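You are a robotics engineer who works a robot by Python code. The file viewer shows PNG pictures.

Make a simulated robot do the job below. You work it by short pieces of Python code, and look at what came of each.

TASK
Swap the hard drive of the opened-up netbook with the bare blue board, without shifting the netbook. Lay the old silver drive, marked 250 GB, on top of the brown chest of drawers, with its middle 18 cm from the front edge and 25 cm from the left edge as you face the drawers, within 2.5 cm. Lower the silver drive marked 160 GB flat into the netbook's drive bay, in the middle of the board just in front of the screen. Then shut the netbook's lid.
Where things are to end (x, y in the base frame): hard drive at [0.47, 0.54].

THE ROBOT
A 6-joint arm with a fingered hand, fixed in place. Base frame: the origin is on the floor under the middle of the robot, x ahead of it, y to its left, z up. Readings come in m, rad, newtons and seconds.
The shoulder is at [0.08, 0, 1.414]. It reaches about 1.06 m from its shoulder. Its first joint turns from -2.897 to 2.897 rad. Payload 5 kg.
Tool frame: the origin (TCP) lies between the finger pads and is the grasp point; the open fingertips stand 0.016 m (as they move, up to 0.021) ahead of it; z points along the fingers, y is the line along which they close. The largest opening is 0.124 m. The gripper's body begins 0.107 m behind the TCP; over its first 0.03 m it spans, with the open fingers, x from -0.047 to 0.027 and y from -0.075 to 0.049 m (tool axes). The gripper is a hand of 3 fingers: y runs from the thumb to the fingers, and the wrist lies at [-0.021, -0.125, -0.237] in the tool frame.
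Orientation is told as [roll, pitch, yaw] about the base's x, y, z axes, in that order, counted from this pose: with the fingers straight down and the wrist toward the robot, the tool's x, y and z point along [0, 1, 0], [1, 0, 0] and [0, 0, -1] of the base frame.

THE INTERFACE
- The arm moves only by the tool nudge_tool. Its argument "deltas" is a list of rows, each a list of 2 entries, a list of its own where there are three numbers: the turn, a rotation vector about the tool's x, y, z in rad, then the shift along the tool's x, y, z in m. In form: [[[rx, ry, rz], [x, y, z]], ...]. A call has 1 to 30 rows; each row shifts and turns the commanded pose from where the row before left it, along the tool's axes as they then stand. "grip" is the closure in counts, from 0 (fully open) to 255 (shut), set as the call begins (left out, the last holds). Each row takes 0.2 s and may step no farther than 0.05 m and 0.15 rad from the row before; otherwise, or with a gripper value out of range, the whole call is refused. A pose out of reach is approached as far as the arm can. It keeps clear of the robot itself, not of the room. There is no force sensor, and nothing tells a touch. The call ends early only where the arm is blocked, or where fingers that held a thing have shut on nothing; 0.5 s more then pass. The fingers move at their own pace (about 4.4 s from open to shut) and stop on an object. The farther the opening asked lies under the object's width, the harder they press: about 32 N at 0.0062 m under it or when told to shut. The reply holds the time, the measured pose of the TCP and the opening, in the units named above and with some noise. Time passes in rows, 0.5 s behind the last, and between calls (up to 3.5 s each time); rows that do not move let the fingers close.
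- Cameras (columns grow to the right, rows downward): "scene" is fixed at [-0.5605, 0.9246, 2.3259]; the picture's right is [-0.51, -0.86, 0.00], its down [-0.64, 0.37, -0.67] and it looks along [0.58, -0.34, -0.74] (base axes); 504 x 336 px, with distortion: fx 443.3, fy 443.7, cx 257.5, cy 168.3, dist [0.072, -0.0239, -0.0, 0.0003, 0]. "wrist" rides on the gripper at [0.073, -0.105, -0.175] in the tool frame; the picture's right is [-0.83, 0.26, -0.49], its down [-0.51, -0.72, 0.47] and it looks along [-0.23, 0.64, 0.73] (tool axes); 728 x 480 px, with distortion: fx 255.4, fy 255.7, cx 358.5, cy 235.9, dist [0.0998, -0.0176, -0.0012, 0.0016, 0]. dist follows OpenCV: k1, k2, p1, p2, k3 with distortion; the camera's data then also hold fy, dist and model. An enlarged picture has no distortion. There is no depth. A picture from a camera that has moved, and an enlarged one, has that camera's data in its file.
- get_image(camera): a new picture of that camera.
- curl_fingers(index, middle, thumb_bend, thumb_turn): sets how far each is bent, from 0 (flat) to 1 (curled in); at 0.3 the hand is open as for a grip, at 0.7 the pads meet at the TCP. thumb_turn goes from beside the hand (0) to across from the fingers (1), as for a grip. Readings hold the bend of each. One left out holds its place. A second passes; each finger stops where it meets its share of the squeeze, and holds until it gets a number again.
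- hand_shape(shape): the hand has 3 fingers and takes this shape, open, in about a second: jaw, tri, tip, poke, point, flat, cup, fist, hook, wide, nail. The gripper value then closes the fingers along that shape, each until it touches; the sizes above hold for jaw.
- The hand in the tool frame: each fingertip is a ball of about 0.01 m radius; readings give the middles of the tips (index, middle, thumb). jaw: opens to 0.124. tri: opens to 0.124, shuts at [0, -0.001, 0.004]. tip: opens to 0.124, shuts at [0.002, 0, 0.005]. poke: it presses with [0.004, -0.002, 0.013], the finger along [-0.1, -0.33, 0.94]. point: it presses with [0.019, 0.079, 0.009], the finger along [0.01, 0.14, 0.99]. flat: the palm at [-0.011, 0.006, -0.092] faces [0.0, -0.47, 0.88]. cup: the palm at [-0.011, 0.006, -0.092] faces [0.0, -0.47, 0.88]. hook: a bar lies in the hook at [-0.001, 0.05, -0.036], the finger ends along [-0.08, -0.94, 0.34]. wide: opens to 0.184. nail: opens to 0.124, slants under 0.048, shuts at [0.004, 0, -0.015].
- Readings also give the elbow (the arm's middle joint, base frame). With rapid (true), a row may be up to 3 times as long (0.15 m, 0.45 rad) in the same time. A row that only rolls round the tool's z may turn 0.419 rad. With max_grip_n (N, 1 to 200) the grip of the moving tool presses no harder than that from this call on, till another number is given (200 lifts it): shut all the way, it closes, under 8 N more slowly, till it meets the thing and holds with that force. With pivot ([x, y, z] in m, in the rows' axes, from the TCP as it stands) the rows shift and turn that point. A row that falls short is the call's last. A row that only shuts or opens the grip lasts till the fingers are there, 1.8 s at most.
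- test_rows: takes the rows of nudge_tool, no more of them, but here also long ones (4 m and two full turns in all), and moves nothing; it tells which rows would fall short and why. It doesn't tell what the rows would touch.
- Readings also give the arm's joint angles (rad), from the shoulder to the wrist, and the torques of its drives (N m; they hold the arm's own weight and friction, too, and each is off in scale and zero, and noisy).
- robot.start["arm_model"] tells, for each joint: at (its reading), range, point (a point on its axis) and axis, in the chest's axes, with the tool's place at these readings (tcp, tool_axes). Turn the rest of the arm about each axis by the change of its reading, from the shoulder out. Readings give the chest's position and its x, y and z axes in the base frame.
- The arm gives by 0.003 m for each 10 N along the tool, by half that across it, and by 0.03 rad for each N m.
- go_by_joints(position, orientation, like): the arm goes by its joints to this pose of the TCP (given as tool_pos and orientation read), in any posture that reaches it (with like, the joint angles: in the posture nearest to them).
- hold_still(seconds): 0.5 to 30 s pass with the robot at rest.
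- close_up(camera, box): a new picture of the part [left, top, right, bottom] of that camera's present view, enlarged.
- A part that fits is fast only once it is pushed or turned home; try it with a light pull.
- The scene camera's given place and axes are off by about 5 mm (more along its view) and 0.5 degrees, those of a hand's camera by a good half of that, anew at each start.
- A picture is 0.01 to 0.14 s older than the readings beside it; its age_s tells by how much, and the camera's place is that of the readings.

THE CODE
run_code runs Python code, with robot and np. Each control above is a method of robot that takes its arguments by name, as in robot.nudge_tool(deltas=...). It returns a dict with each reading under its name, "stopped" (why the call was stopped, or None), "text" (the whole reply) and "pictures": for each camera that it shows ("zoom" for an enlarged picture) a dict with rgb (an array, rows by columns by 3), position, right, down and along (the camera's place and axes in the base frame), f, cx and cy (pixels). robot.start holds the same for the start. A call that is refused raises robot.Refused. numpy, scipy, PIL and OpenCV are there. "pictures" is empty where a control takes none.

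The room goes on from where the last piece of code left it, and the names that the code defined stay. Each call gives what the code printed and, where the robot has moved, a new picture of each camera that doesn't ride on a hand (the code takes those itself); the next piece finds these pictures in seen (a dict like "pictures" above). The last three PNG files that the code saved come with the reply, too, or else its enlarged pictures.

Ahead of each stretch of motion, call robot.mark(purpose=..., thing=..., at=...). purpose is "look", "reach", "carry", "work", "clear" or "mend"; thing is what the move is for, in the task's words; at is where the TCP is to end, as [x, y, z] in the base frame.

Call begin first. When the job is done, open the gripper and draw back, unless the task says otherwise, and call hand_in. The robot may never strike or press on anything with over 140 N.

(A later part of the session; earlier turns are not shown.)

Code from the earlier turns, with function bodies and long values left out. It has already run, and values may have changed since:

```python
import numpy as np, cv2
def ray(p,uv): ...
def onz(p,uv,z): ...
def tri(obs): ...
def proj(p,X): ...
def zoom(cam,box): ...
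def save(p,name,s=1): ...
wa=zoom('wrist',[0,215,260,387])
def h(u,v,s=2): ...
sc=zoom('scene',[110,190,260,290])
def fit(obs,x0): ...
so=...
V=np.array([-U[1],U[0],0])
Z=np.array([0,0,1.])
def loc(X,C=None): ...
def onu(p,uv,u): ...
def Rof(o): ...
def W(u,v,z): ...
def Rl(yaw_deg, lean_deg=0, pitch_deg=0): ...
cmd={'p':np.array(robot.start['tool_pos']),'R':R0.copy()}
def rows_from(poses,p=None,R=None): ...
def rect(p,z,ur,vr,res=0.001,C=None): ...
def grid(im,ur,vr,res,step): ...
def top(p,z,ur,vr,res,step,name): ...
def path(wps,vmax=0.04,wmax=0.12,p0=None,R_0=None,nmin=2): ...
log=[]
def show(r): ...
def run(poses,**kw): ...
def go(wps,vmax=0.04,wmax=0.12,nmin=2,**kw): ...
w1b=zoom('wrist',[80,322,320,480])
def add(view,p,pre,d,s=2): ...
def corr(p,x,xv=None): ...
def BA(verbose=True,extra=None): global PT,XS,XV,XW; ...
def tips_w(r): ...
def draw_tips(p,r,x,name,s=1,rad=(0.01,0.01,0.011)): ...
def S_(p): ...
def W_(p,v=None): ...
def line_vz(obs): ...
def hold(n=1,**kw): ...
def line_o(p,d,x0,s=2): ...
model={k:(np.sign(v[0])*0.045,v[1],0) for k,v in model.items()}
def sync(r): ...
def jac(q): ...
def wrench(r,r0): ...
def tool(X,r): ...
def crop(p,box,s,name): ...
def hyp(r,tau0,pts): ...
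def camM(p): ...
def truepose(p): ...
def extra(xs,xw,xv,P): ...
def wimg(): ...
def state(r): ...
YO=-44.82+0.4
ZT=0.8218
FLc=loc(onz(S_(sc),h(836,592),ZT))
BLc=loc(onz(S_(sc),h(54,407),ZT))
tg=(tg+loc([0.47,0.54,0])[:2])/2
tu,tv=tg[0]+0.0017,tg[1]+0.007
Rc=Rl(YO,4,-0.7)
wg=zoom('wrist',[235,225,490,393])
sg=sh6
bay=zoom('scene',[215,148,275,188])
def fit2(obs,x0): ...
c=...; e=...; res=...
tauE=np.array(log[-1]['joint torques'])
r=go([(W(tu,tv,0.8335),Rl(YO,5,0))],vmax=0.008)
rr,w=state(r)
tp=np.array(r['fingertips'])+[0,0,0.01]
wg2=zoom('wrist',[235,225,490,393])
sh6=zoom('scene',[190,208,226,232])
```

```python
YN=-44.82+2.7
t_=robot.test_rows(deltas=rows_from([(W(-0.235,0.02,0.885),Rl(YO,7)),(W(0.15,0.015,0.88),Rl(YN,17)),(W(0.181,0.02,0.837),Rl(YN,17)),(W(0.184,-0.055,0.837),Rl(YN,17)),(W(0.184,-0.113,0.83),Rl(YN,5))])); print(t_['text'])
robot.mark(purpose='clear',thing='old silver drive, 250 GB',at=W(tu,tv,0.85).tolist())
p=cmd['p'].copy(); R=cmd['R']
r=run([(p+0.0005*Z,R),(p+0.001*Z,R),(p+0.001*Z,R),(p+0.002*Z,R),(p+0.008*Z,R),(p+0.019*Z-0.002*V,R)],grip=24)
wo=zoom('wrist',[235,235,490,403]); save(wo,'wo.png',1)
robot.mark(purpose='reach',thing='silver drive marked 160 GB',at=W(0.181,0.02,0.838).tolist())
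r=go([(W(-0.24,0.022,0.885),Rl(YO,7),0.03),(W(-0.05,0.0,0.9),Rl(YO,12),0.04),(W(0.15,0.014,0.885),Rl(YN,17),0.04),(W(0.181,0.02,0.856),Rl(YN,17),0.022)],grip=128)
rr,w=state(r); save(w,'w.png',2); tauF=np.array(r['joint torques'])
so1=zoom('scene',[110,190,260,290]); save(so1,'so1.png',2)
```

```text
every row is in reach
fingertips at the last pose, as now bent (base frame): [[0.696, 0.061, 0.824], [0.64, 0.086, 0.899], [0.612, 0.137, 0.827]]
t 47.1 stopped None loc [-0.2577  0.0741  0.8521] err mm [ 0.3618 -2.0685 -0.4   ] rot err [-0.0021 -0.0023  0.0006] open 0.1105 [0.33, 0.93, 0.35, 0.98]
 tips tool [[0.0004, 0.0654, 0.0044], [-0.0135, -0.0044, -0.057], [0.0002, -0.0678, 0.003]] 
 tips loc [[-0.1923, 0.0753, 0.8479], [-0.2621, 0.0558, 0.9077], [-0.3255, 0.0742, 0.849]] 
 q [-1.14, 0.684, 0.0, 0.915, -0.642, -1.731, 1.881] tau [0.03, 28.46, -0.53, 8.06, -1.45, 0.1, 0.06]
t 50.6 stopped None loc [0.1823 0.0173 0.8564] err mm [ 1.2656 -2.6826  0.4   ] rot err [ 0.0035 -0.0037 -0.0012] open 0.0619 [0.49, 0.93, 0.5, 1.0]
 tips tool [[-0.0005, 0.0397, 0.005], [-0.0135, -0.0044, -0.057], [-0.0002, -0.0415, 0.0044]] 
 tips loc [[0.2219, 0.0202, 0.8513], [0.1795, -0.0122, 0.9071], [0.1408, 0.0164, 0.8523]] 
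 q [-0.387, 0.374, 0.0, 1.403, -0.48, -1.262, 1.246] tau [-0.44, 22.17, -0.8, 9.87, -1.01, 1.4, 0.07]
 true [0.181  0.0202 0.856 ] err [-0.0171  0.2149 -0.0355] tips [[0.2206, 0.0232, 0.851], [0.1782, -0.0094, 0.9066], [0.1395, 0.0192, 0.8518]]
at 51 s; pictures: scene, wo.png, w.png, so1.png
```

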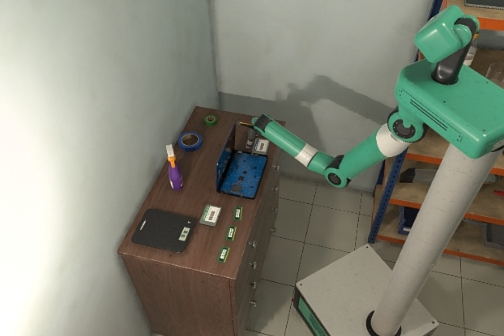

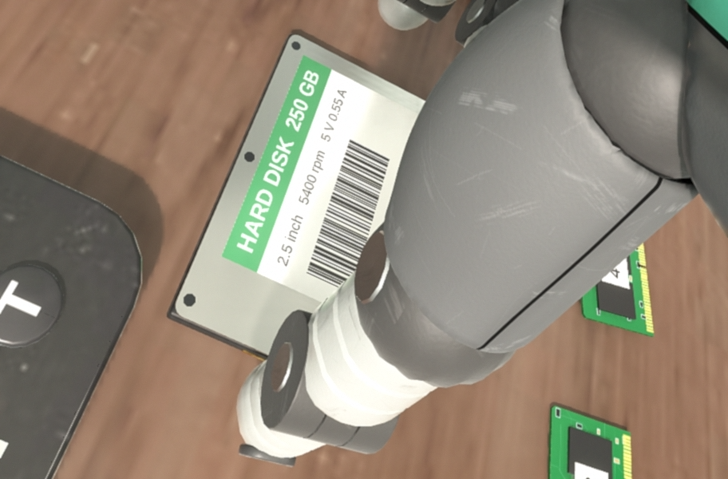

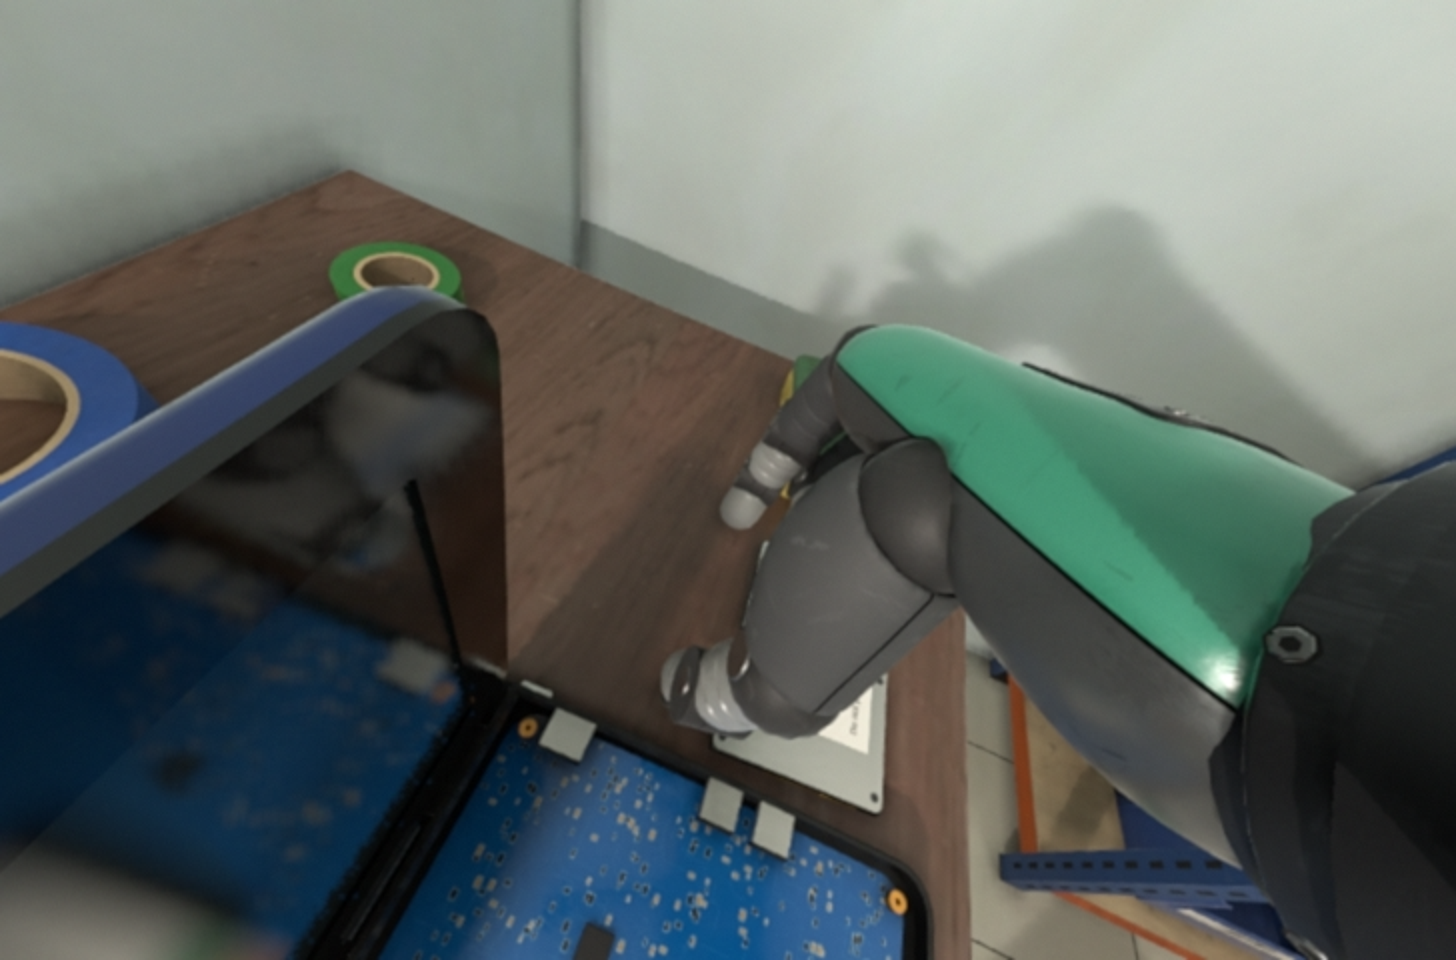

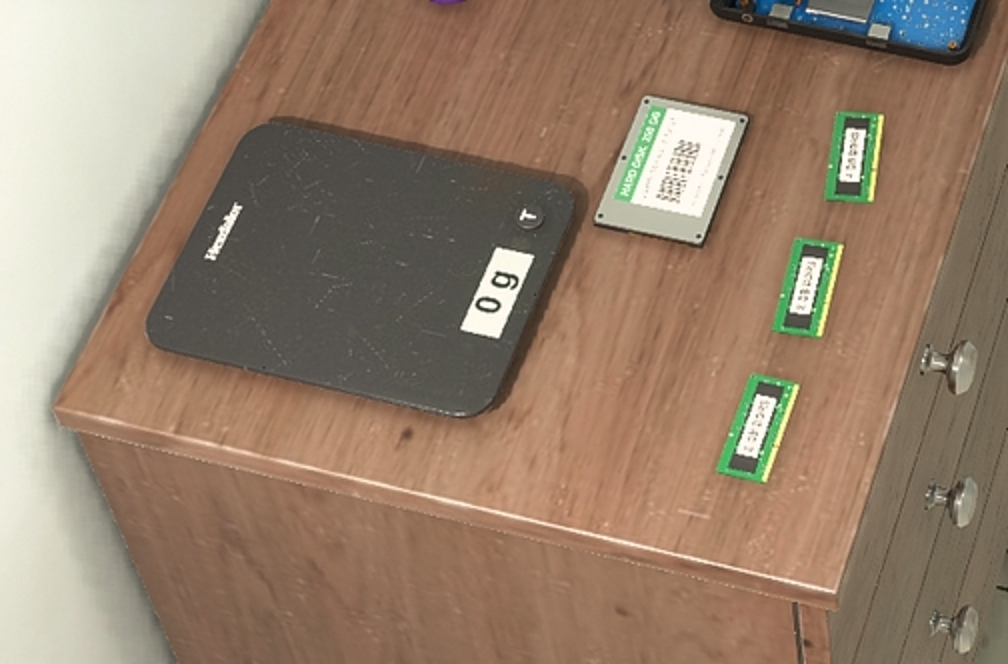

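```python
oc=np.mean([onz(S_(so1),h(*uv),0.8287) for uv in ((601,220),(647,101),(743,118),(699,239))],0); print('old',oc,loc(oc),loc(oc)-FLc)
we=zoom('wrist',[340,325,575,480]); save(we,'we.png',2)
se2=zoom('scene',[250,130,295,160]); save(se2,'se2.png',2)
top(W_(wa,'w0'),ZT,(0.10,0.30),(-0.14,-0.02),0.0002,0.01,'t2.png')
```

```text
old [0.4697 0.5439 0.8287] [-0.2618  0.0713  0.8287] [0.2489 0.1777 0.0069]
at 51 s; pictures: we.png, se2.png, t2.png
```

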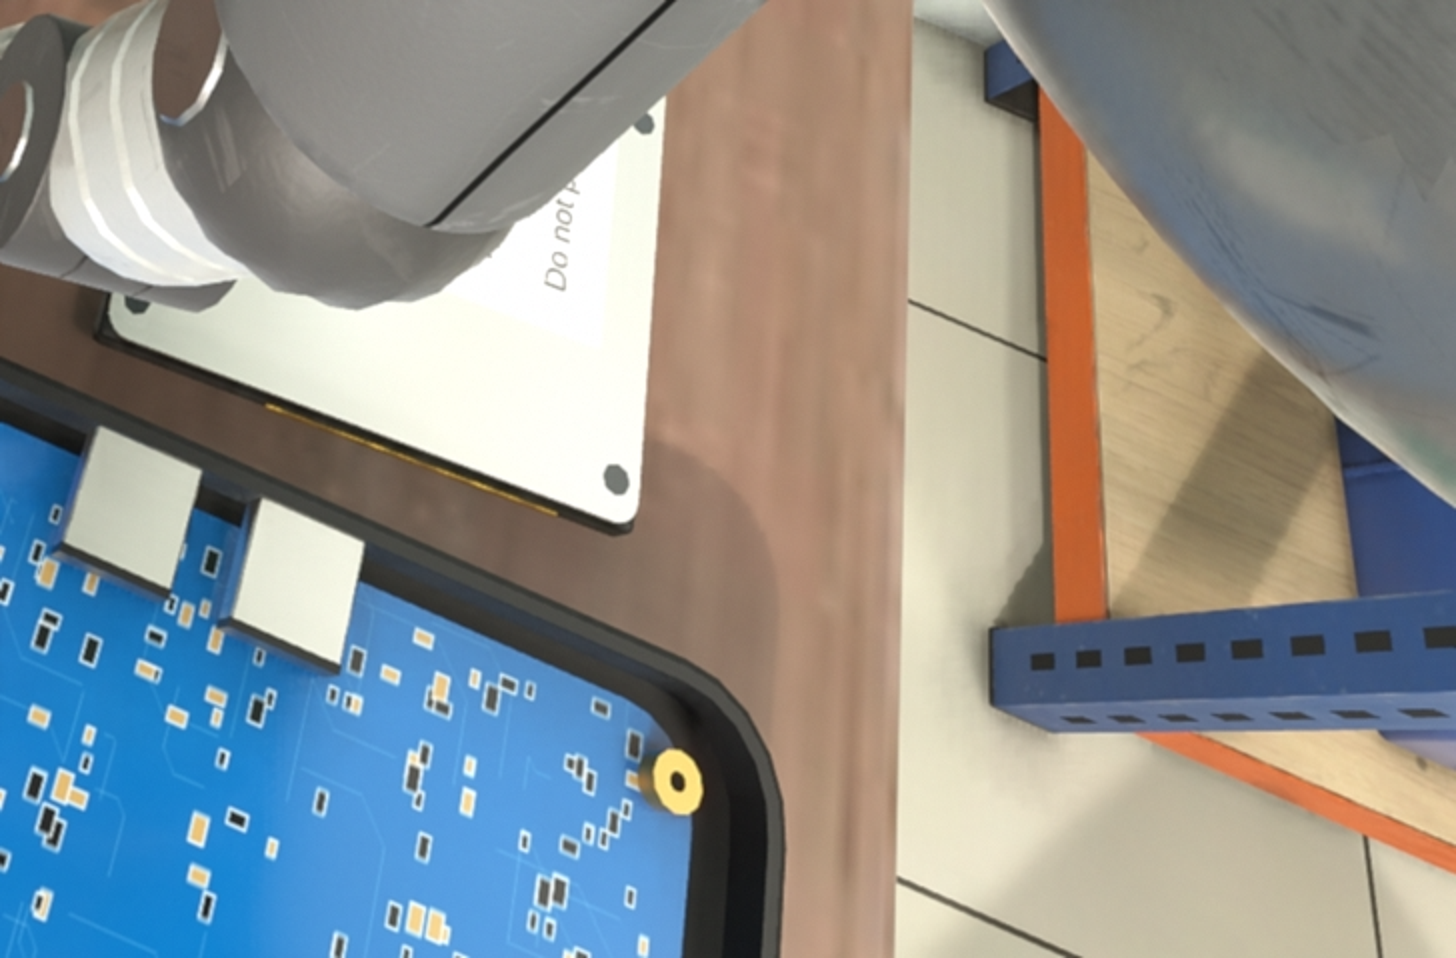

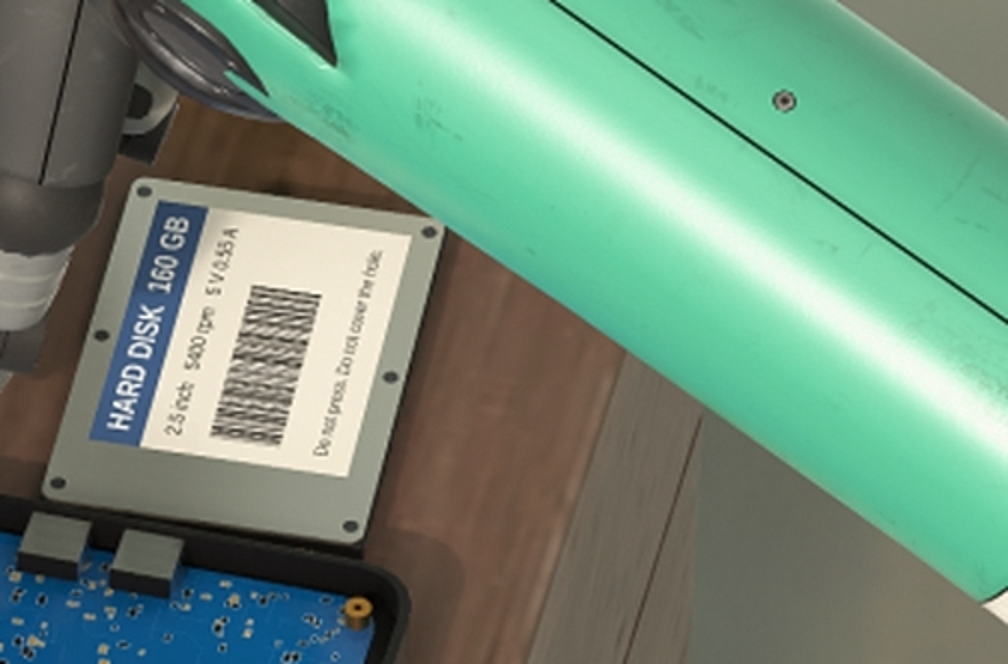

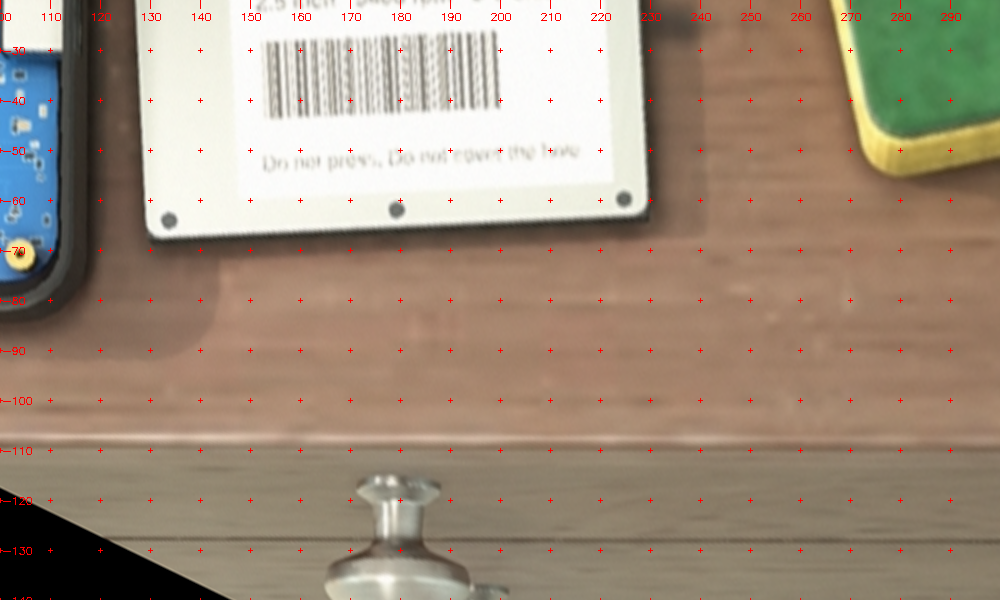

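```python
print('edge',[loc(onz(W_(we),h(*uv),ZT-0.0005)) for uv in ((912,100),(904,500),(895,900))],loc(onz(W_(we),h(616,479),0.8287)),loc(onz(W_(we),h(678,781),0.8345)))
robot.mark(purpose='work',thing='silver drive marked 160 GB',at=W(0.184,-0.058,0.837).tolist())
Rp=Rl(YN,17)
r=go([(W(0.180,0.018,0.8385),Rp,0.012),(W(0.180,0.011,0.837),Rp,0.007),(W(0.183,-0.051,0.837),Rp,0.011)])
rr,w=state(r); save(w,'w.png',1)
se3=zoom('scene',[250,130,295,160]); save(se3,'se3.png',2)
we2=zoom('wrist',[270,255,545,437]); save(we2,'we.png',2)
```

```text
edge [array([ 0.2045, -0.1066,  0.8213]), array([ 0.1496, -0.1065,  0.8213]), array([ 0.108 , -0.1063,  0.8213])] [ 0.1358 -0.0646  0.8287] [ 0.1081 -0.0729  0.8345]
t 53.3 stopped None loc [ 0.1845 -0.0521  0.8366] err mm [ 1.5225 -1.0572 -0.4   ] rot err [ 0.0035 -0.0027 -0.0012] open 0.0622 [0.49, 0.93, 0.5, 1.0]
 tips tool [[-0.0005, 0.0397, 0.005], [-0.0135, -0.0044, -0.057], [-0.0002, -0.0415, 0.0044]] 
 tips loc [[0.2241, -0.0491, 0.8316], [0.1817, -0.0817, 0.8873], [0.143, -0.053, 0.8325]] 
 q [-0.328, 0.209, 0.0, 1.583, -0.449, -1.25, 1.185] tau [0.12, 17.84, -0.65, 9.64, -1.0, 1.15, -0.01]
 true [ 0.1833 -0.0514  0.8368] err [ 0.3244 -0.3658 -0.1913] tips [[0.2229, -0.0484, 0.8318], [0.1806, -0.081, 0.8874], [0.1418, -0.0524, 0.8327]]
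at 53 s; pictures: scene, w.png, se3.png, we.png
```

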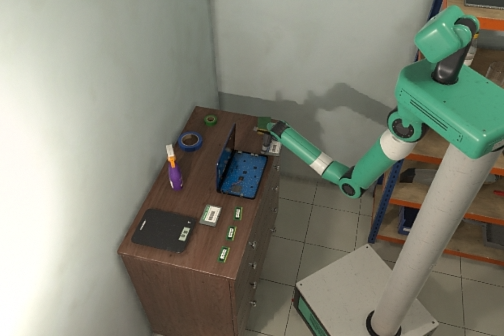

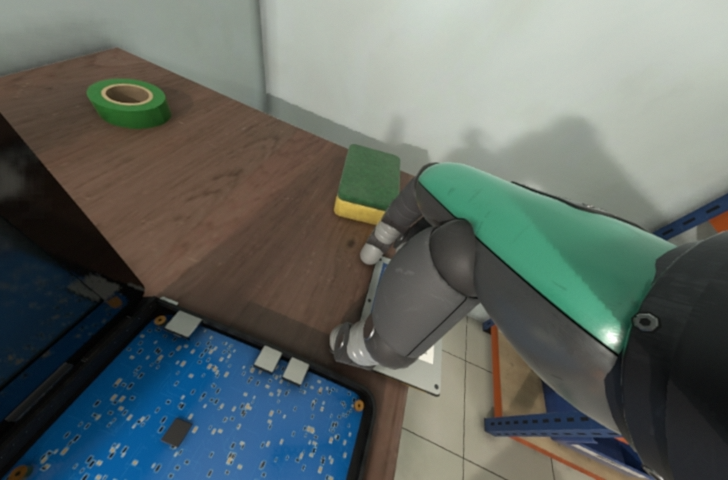

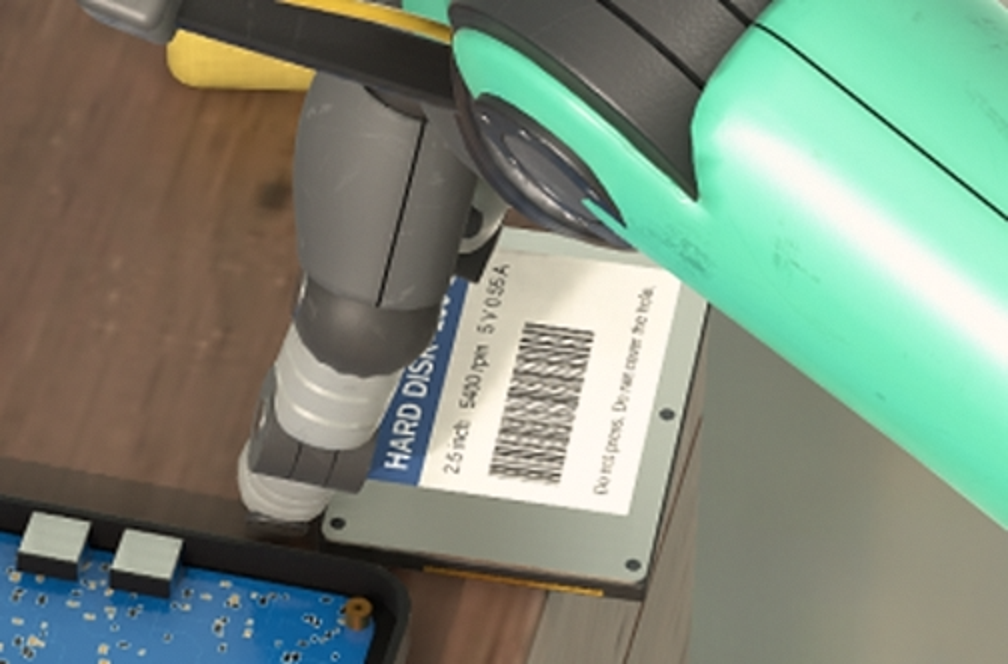

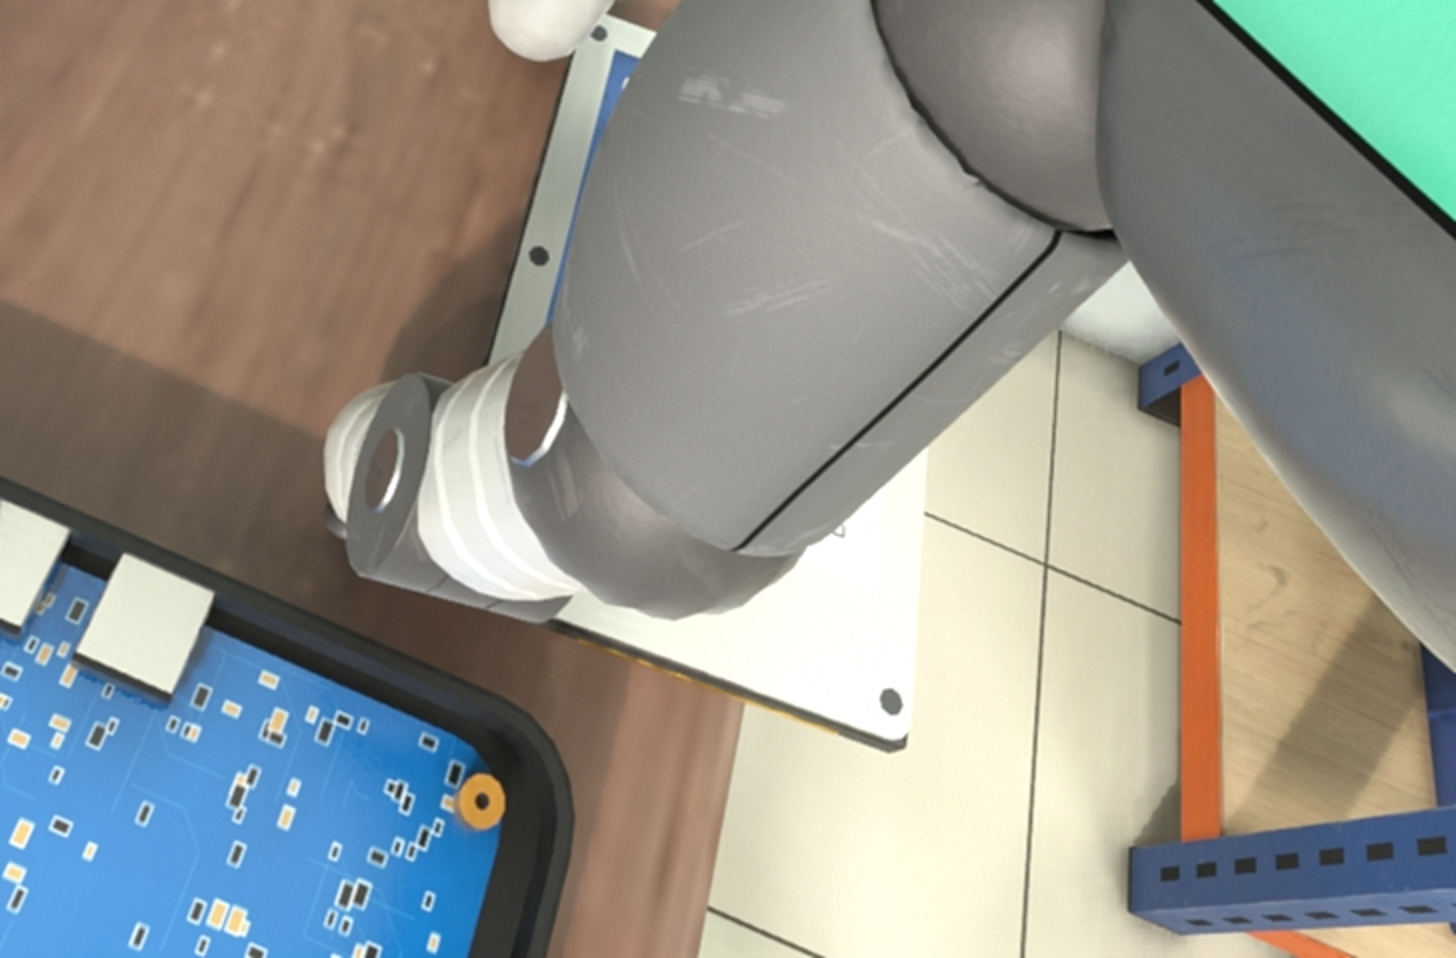

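```python
def flatfit(p,d,z):
    X=np.array([loc(onz(p,h(*uv),z))[:2] for uv in d.values()]); M=np.array([model[k][:2] for k in d])
    Xc,Mc=X-X.mean(0),M-M.mean(0); a=np.arctan2((Mc[:,0]*Xc[:,1]-Mc[:,1]*Xc[:,0]).sum(),(Mc*Xc).sum())
    R=np.array([[np.cos(a),-np.sin(a)],[np.sin(a),np.cos(a)]]); c=X.mean(0)-R@M.mean(0)
    return c,round(np.degrees(a),2),round(np.abs(c+M@R.T-X).max(),5)
print('scene',flatfit(S_(se3),{'BL':(337,523),'FL':(633,565),'FM':(666,414)},0.8287),'edge',loc(onz(S_(se2),h(623,352),ZT-0.001)),loc(onz(S_(se2),h(529,660),ZT-0.001)))
print('wrist',flatfit(W_(we2),{'BR':(599,33),'BM':(539,255),'FL':(891,701)},0.8287),'edge',[loc(onz(W_(we2),h(*uv),ZT-0.001)) for uv in ((743,710),(700,950))],'so',loc(onz(W_(we2),h(482,801),0.8345)))
```

```text
scene (array([ 0.1823, -0.092 ]), np.float64(3.26), np.float64(0.00015)) edge [ 0.2077 -0.109   0.8208] [ 0.1143 -0.1097  0.8208]
wrist (array([ 0.1827, -0.0926]), np.float64(3.25), np.float64(0.00031)) edge [array([ 0.1333, -0.109 ,  0.8208]), array([ 0.105 , -0.1091,  0.8208])] so [ 0.1082 -0.0749  0.8345]
at 53 s; pictures: none, as the robot has not moved
```

```python
YN2=-44.82+0.9
r=go([(W(0.1833,-0.060,0.837),Rl(YN2,17))],vmax=0.005)
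rr,w=state(r)
se3=zoom('scene',[250,130,295,160]); save(se3,'se3.png',2)
robot.mark(purpose='reach',thing='silver drive marked 160 GB',at=W(0.184,-0.116,0.830).tolist())
r=go([(W(0.1833,-0.059,0.846),Rl(YN2,16),0.008),(W(0.1835,-0.075,0.855),Rl(YN2,13),0.012),(W(0.184,-0.116,0.848),Rl(YN2,5),0.010)],grip=22)
rr,w=state(r); tauG=np.array(r['joint torques'])
se4=zoom('scene',[250,130,295,160]); draw_tips(se4,rr,XS,'se4.png',2)
we3=zoom('wrist',[220,235,540,446]); draw_tips(we3,rr,XW,'we.png',2)
```

```text
t 54.4 stopped None loc [ 0.183  -0.0612  0.8371] err mm [-0.2911 -1.1741  0.1   ] rot err [-0.0004  0.0003  0.0014] open 0.0615 [0.49, 0.93, 0.5, 1.0]
 tips tool [[-0.0005, 0.0397, 0.005], [-0.0135, -0.0044, -0.057], [0.0003, -0.0404, 0.0038]] 
 tips loc [[0.2227, -0.0596, 0.8322], [0.179, -0.0908, 0.8877], [0.1426, -0.0604, 0.8336]] 
 q [-0.33, 0.194, 0.0, 1.604, -0.464, -1.271, 1.218] tau [-0.37, 17.58, -0.82, 9.44, -0.96, 1.16, -0.03]
 true [ 0.1822 -0.0602  0.8378] err [-1.0677 -0.1787  0.839 ] tips [[0.2219, -0.0586, 0.8328], [0.1784, -0.0899, 0.8884], [0.1418, -0.0594, 0.8344]]
t 56.4 stopped None loc [ 0.1849 -0.1171  0.847 ] err mm [ 0.8838 -1.1125 -1.    ] rot err [0.0007 0.0007 0.0035] open 0.1118 [0.32, 0.93, 0.35, 0.98]
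 tips tool [[0.0008, 0.066, 0.0049], [-0.0135, -0.0044, -0.057], [0.0002, -0.0673, 0.0037]] 
 tips loc [[0.2509, -0.1151, 0.8421], [0.1808, -0.1356, 0.9026], [0.1176, -0.1174, 0.8434]] 
 q [-0.319, 0.185, 0.0, 1.682, -0.525, -1.477, 1.063] tau [-0.25, 18.41, -0.57, 9.5, -1.07, 1.23, 0.09]
 true [ 0.1834 -0.1177  0.8481] err [-0.6451 -1.6521  0.1029] tips [[0.2493, -0.1155, 0.8432], [0.1793, -0.1363, 0.9037], [0.116, -0.118, 0.8446]]
at 56 s; pictures: scene, se3.png, se4.png, we.png
```

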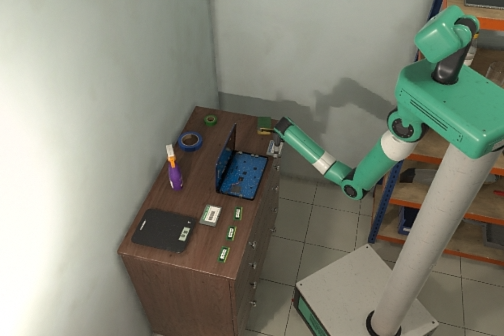

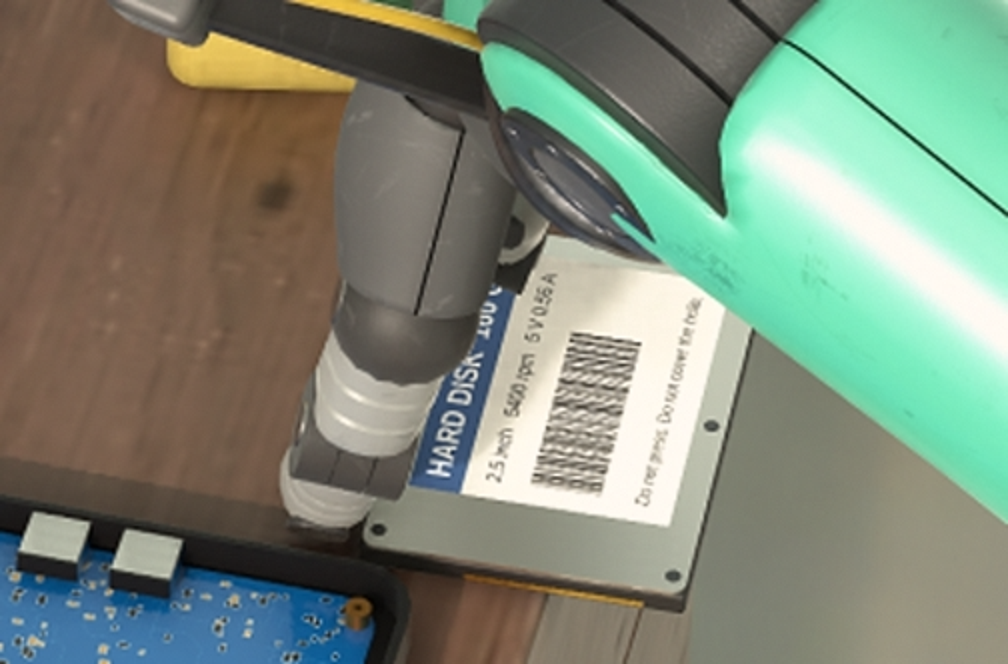

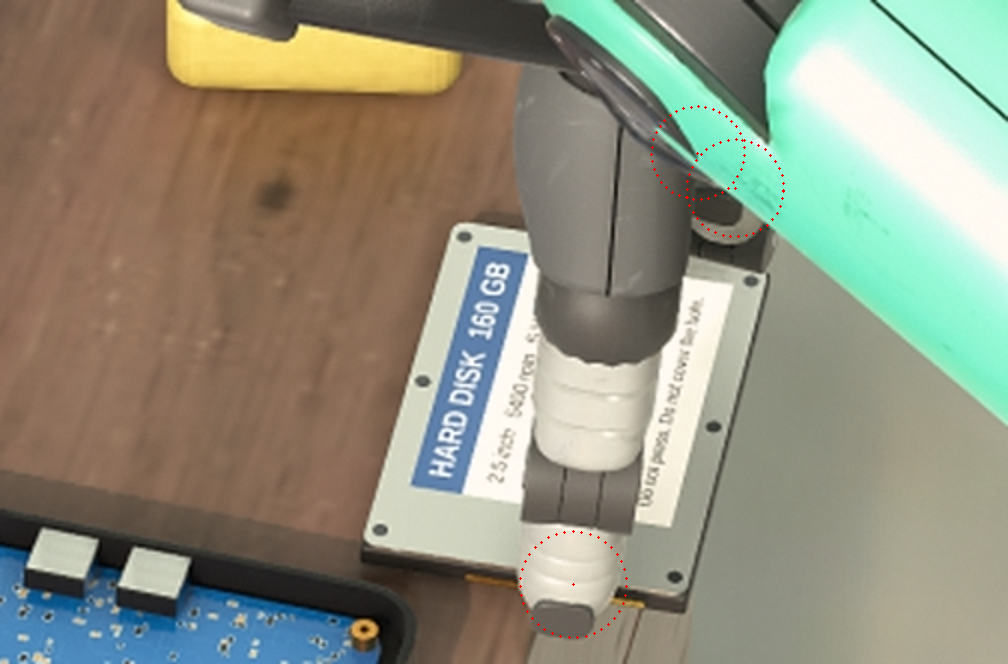

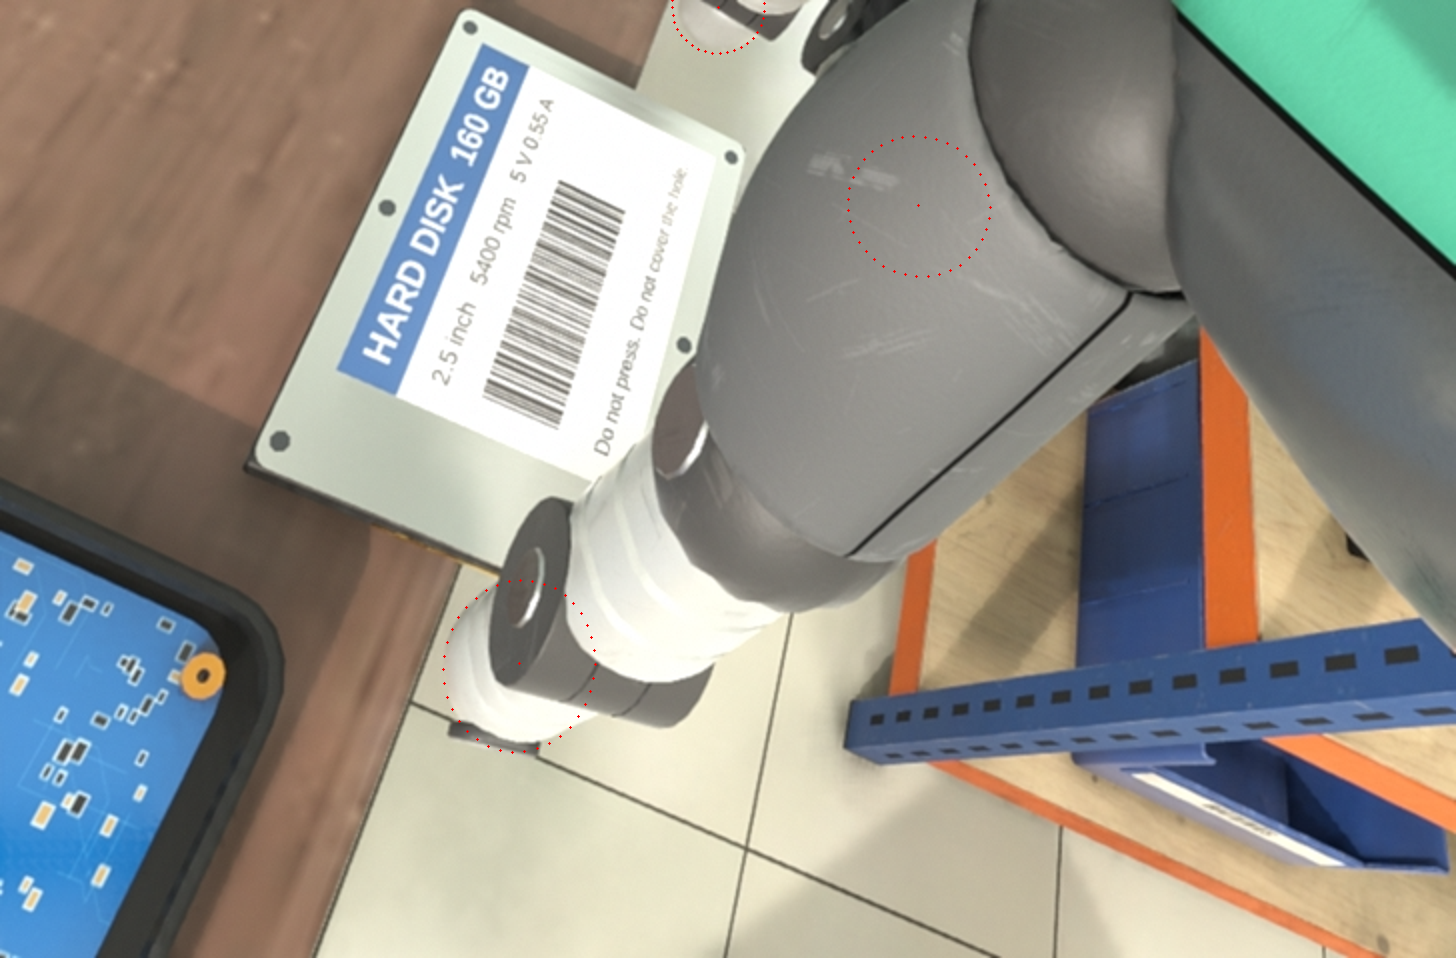

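```python
print('drive',flatfit(S_(se4),{'BL':(380,530),'BM':(423,381),'BR':(464,237),'FR':(751,281),'FL':(675,577),'FM':(713,427)},0.8287))
print('drive w',flatfit(W_(we3),{'BL':(280,441),'BM':(387,207),'BR':(470,27),'FR':(731,157),'FM':(684,345)},0.8287))
print('so',loc(onz(S_(se4),h(364,629),0.8345)),loc(onz(S_(se3),h(358,608),0.8345)),loc(onz(W_(we3),h(203,676),0.8345)))
sb2=zoom('scene',[200,148,284,204]); save(sb2,'sb2.png',2)
sd2=zoom('scene',[190,115,310,205]); save(sd2,'sd2.png',2)
```

```text
drive (array([ 0.1818, -0.1025]), np.float64(1.82), np.float64(0.00012))
drive w (array([ 0.1803, -0.1032]), np.float64(1.84), np.float64(0.00029))
so [ 0.1019 -0.077   0.8345] [ 0.1075 -0.0744  0.8345] [ 0.1006 -0.078   0.8345]
at 56 s; pictures: sb2.png, sd2.png
```

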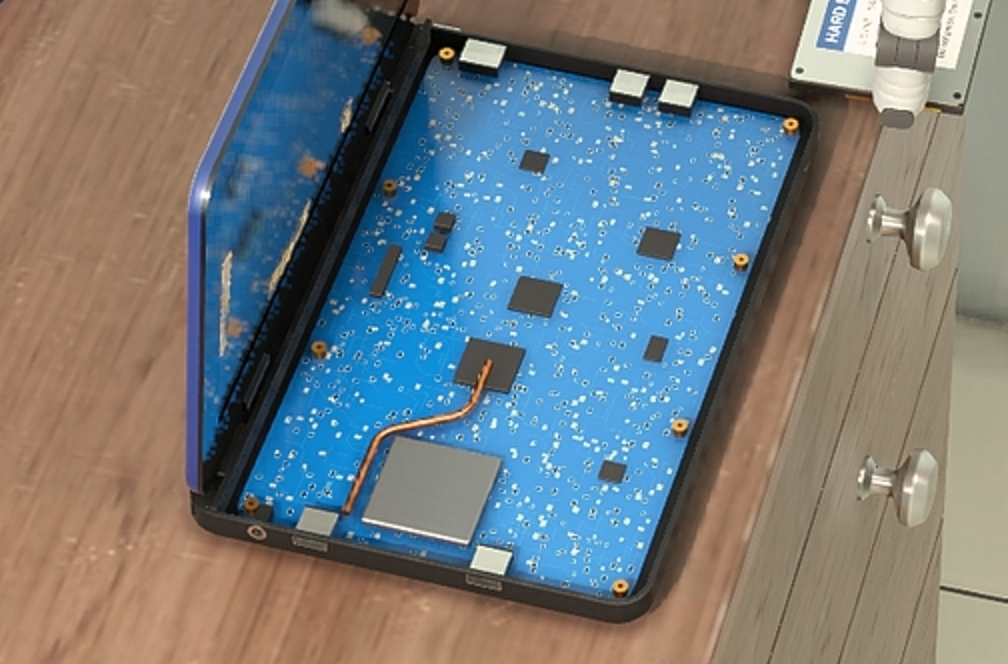

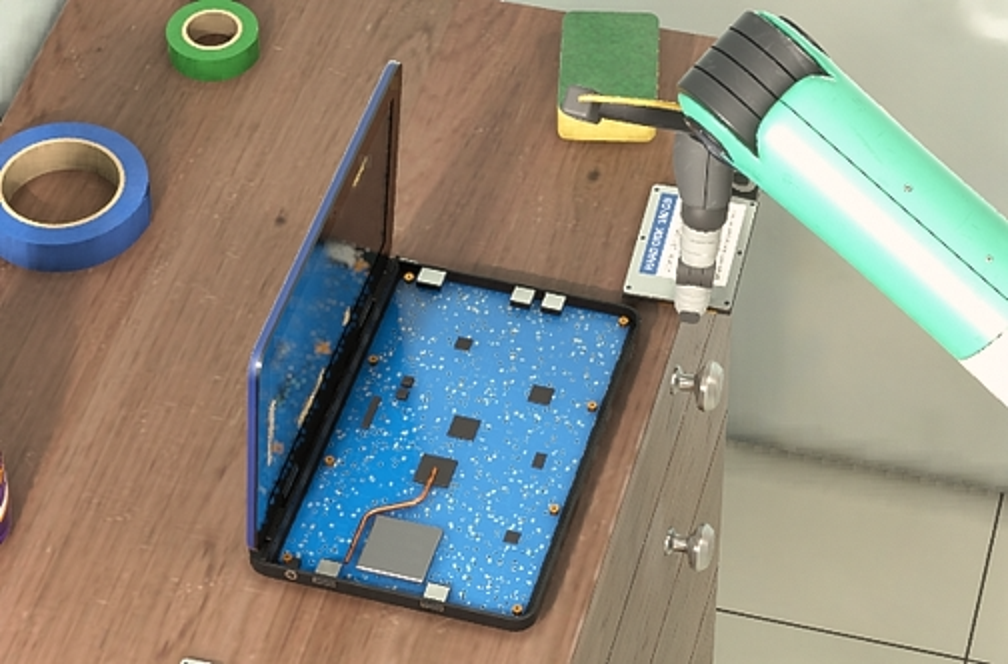

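```python
N0=np.mean([loc(PT['s'+k])[:2] for k in ('BR','FR','FL','BL')],0)
for k in so: model['s'+k]=tuple(loc(PT['s'+k])[:2]-N0)+(0,)
so2={'sBR':(447,54),'sFR':(791,125),'sF2':(740,260),'sF3':(679,426),'sFL':(620,587),'sBL':(251,503),'sB3':(319,348),'sB2':(389,186)}
c,a,e=flatfit(S_(sb2),so2,0.8345); print(N0,c,c-N0,a,e)
X,e=tri([(S_(se4),h(414,622)),(W_(we3),h(284,690))]); print(loc(X),e)
print('front rim',line_vz([(W_(we),h(784,900)),(W_(wa,'w0'),h(60,812)),(W_(w1b,'w1'),h(1290,650))]))
```

```text
[-0.0106 -0.0039] [-0.015  -0.0039] [-0.0044 -0.0001] -1.38 0.00036
[ 0.102  -0.0881  0.8397] [0.0005, 0.0005]
front rim (array([-0.0851,  0.8379]), array([ 0.0012,  0.0007, -0.0018]))
at 56 s; pictures: none, as the robot has not moved
```

```python
YN3=-44.82+1.2
robot.mark(purpose='reach',thing='silver drive marked 160 GB',at=W(0.1825,-0.1165,0.8305).tolist())
r=go([(W(0.1825,-0.1165,0.8305),Rl(YN3,5,-0.5))],vmax=0.008)
tp=np.array(r['fingertips'])+[0,0,0.006]; print(hyp(r,tauG,[tp[2],tp[0]]))
r=hold(1,grip=255,max_grip_n=14)
rr,w=state(r); print(hyp(r,tauG,[tp[2],tp[0]]))
se4=zoom('scene',[258,138,288,158]); draw_tips(se4,rr,XS,'se4.png',2)
we3=zoom('wrist',[220,215,540,426]); draw_tips(we3,rr,XW,'we.png',2)
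```

```text
t 57.7 stopped None loc [ 0.183  -0.1174  0.8297] err mm [ 0.5445 -0.8895 -0.8   ] rot err [-0.0022 -0.0063 -0.0013] open 0.1115 [0.32, 0.93, 0.35, 0.98]
 tips tool [[0.0008, 0.066, 0.0049], [-0.0135, -0.0044, -0.057], [0.0002, -0.0673, 0.0037]] 
 tips loc [[0.2491, -0.1148, 0.8256], [0.1784, -0.1356, 0.8854], [0.1158, -0.1183, 0.8253]] 
 q [-0.328, 0.175, 0.0, 1.646, -0.541, -1.435, 1.084] tau [-0.57, 17.67, -0.45, 9.61, -1.01, 1.17, 0.09]
(array([ 0.6, -0.3,  2. ,  0.6,  0.5, -1.6]), 2.7)
t 59.2 stopped None loc [ 0.1831 -0.1176  0.8296] err mm [ 0.6145 -1.1019 -0.9   ] rot err [-0.0023 -0.0053 -0.0003] open 0.0914 [0.38, 0.97, 0.42, 0.99]
 tips tool [[-0.0006, 0.0578, 0.0048], [-0.0131, -0.0048, -0.0652], [0.0, -0.057, 0.0024]] 
 tips loc [[0.241, -0.1166, 0.8254], [0.178, -0.1361, 0.8935], [0.1262, -0.1186, 0.8266]] 
 q [-0.328, 0.175, 0.0, 1.646, -0.541, -1.435, 1.086] tau [-0.85, 17.61, -0.68, 8.77, -0.84, 1.19, 0.08]
 true [ 0.1835 -0.1177  0.831 ] err [ 0.9745 -1.1822  0.4874] tips [[0.2413, -0.1167, 0.8267], [0.1784, -0.1362, 0.8948], [0.1265, -0.1186, 0.828]]
(array([ 0.5, -0.5,  2.4,  0.4, -0. , -0.7]), 0.1)
at 59 s; pictures: scene, se4.png, we.png
```

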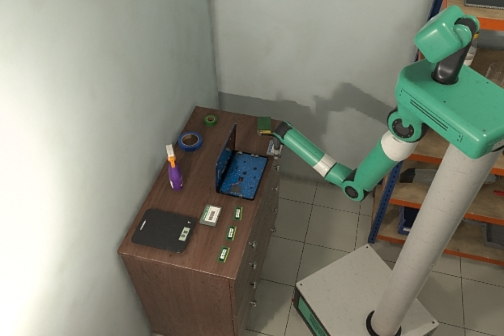

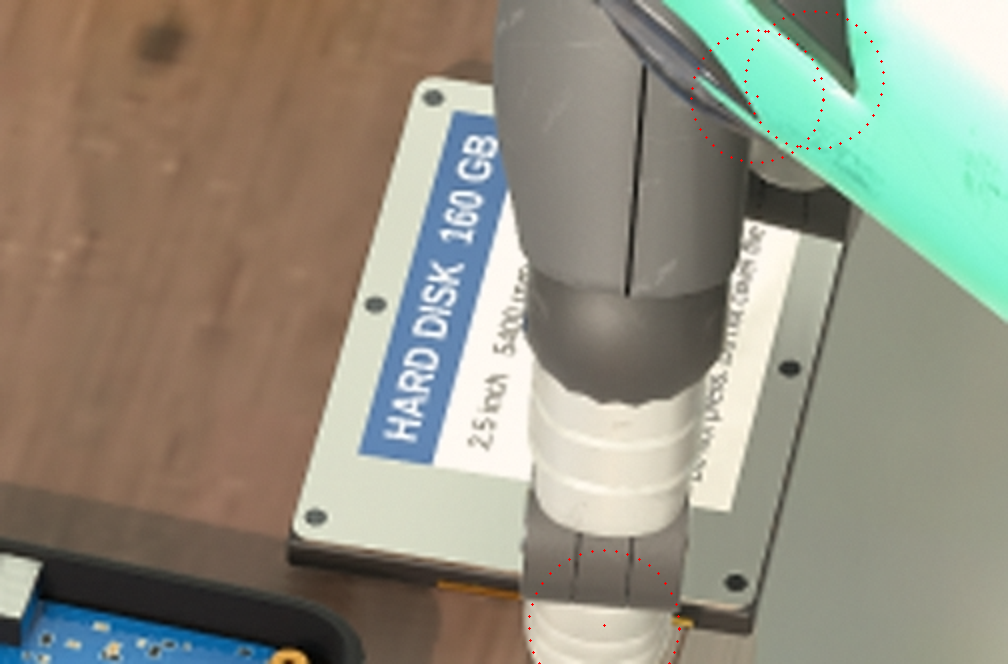

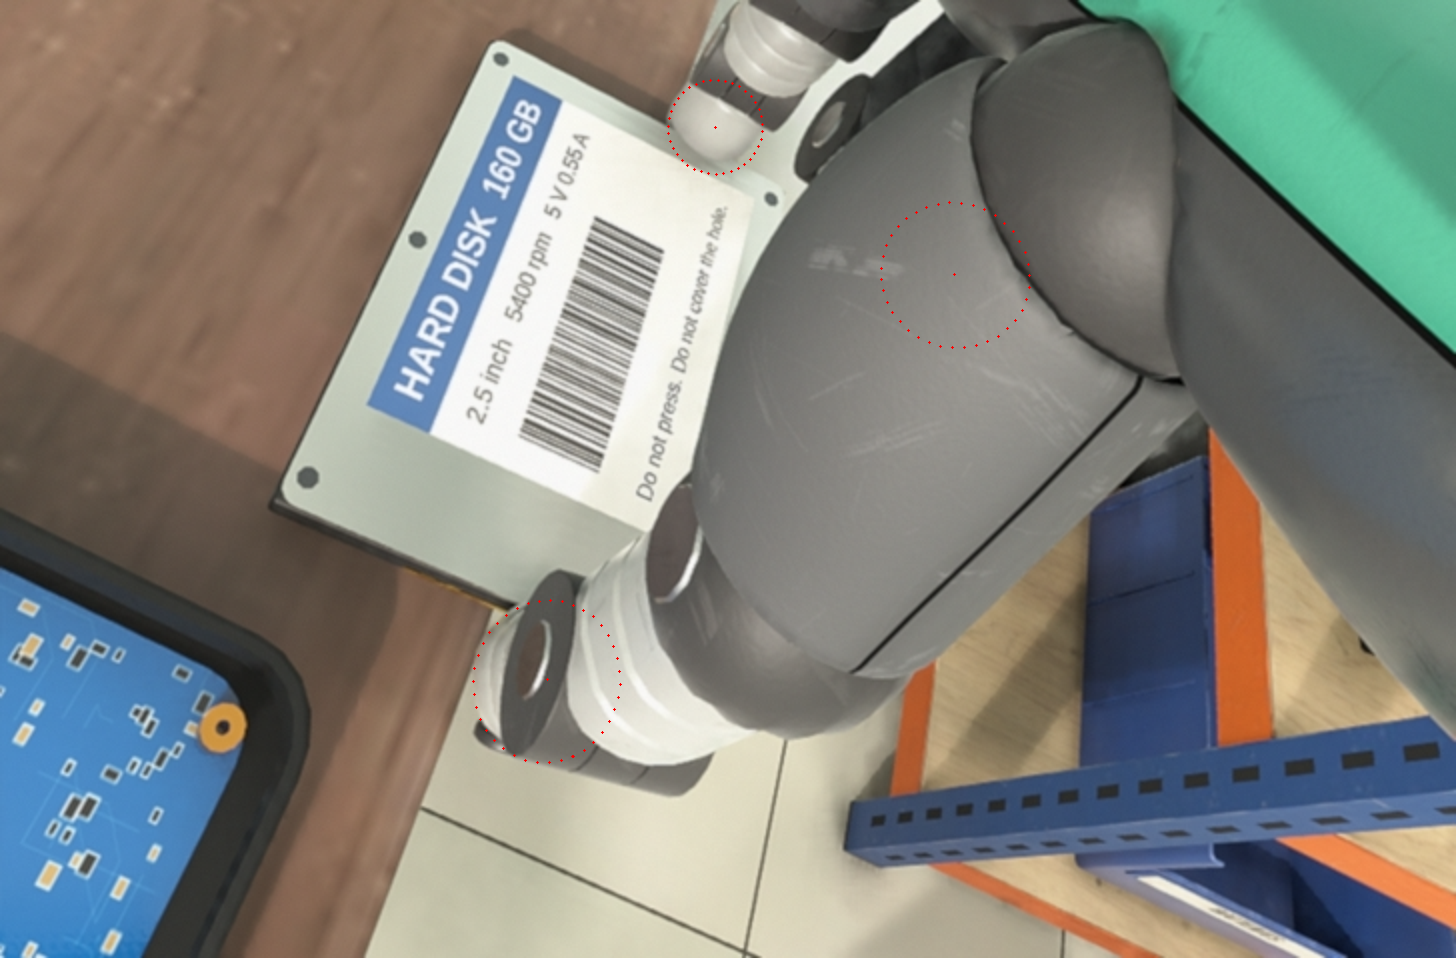

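```python
print(fit2([(W_(we3),{'BL':(308,477),'BM':(417,239),'BR':(501,59),'FR':(771,199)}),(S_(se4),{'BL':(315,517),'BM':(375,304),'BR':(433,97),'FL':(736,582),'FM':(789,368)})],W(0.18,-0.1,0.83)))
robot.mark(purpose='carry',thing='silver drive marked 160 GB',at=W(-0.004,0.007,0.848).tolist())
Rg=cmd['R']
r=go([(W(0.1825,-0.1165,0.836),Rg,0.004),(W(0.182,-0.108,0.843),Rg,0.007)])
if r['stopped']: sync(r)
rr,w=state(r)
se4=zoom('scene',[250,130,295,160]); save(se4,'se4.png',2)
we3=zoom('wrist',[220,215,540,426]); save(we3,'we.png',2)
```

```text
(array([ 0.184 , -0.1026,  0.828 ]), array([ 1.9752, -0.1729,  0.0547]), np.float64(1.7405906779669635))
t 60.6 stopped None loc [ 0.1813 -0.1085  0.8424] err mm [-0.6955 -0.5452 -0.6   ] rot err [-0.0002 -0.0053 -0.0011] open 0.0928 [0.39, 1.0, 0.41, 0.99]
 tips tool [[-0.0006, 0.0578, 0.0048], [-0.0132, -0.0031, -0.0715], [-0.0004, -0.0576, 0.0044]] 
 tips loc [[0.2391, -0.1075, 0.8381], [0.178, -0.1276, 0.9125], [0.1238, -0.1098, 0.8375]] 
 q [-0.339, 0.195, 0.0, 1.651, -0.541, -1.463, 1.079] tau [-0.18, 18.96, -0.43, 9.57, -1.23, 1.15, 0.11]
 true [ 0.1811 -0.1091  0.8425] err [-0.8722 -1.1239 -0.5257] tips [[0.239, -0.1079, 0.8382], [0.1779, -0.1283, 0.9126], [0.1236, -0.1106, 0.8375]]
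at 61 s; pictures: scene, se4.png, we.png
```

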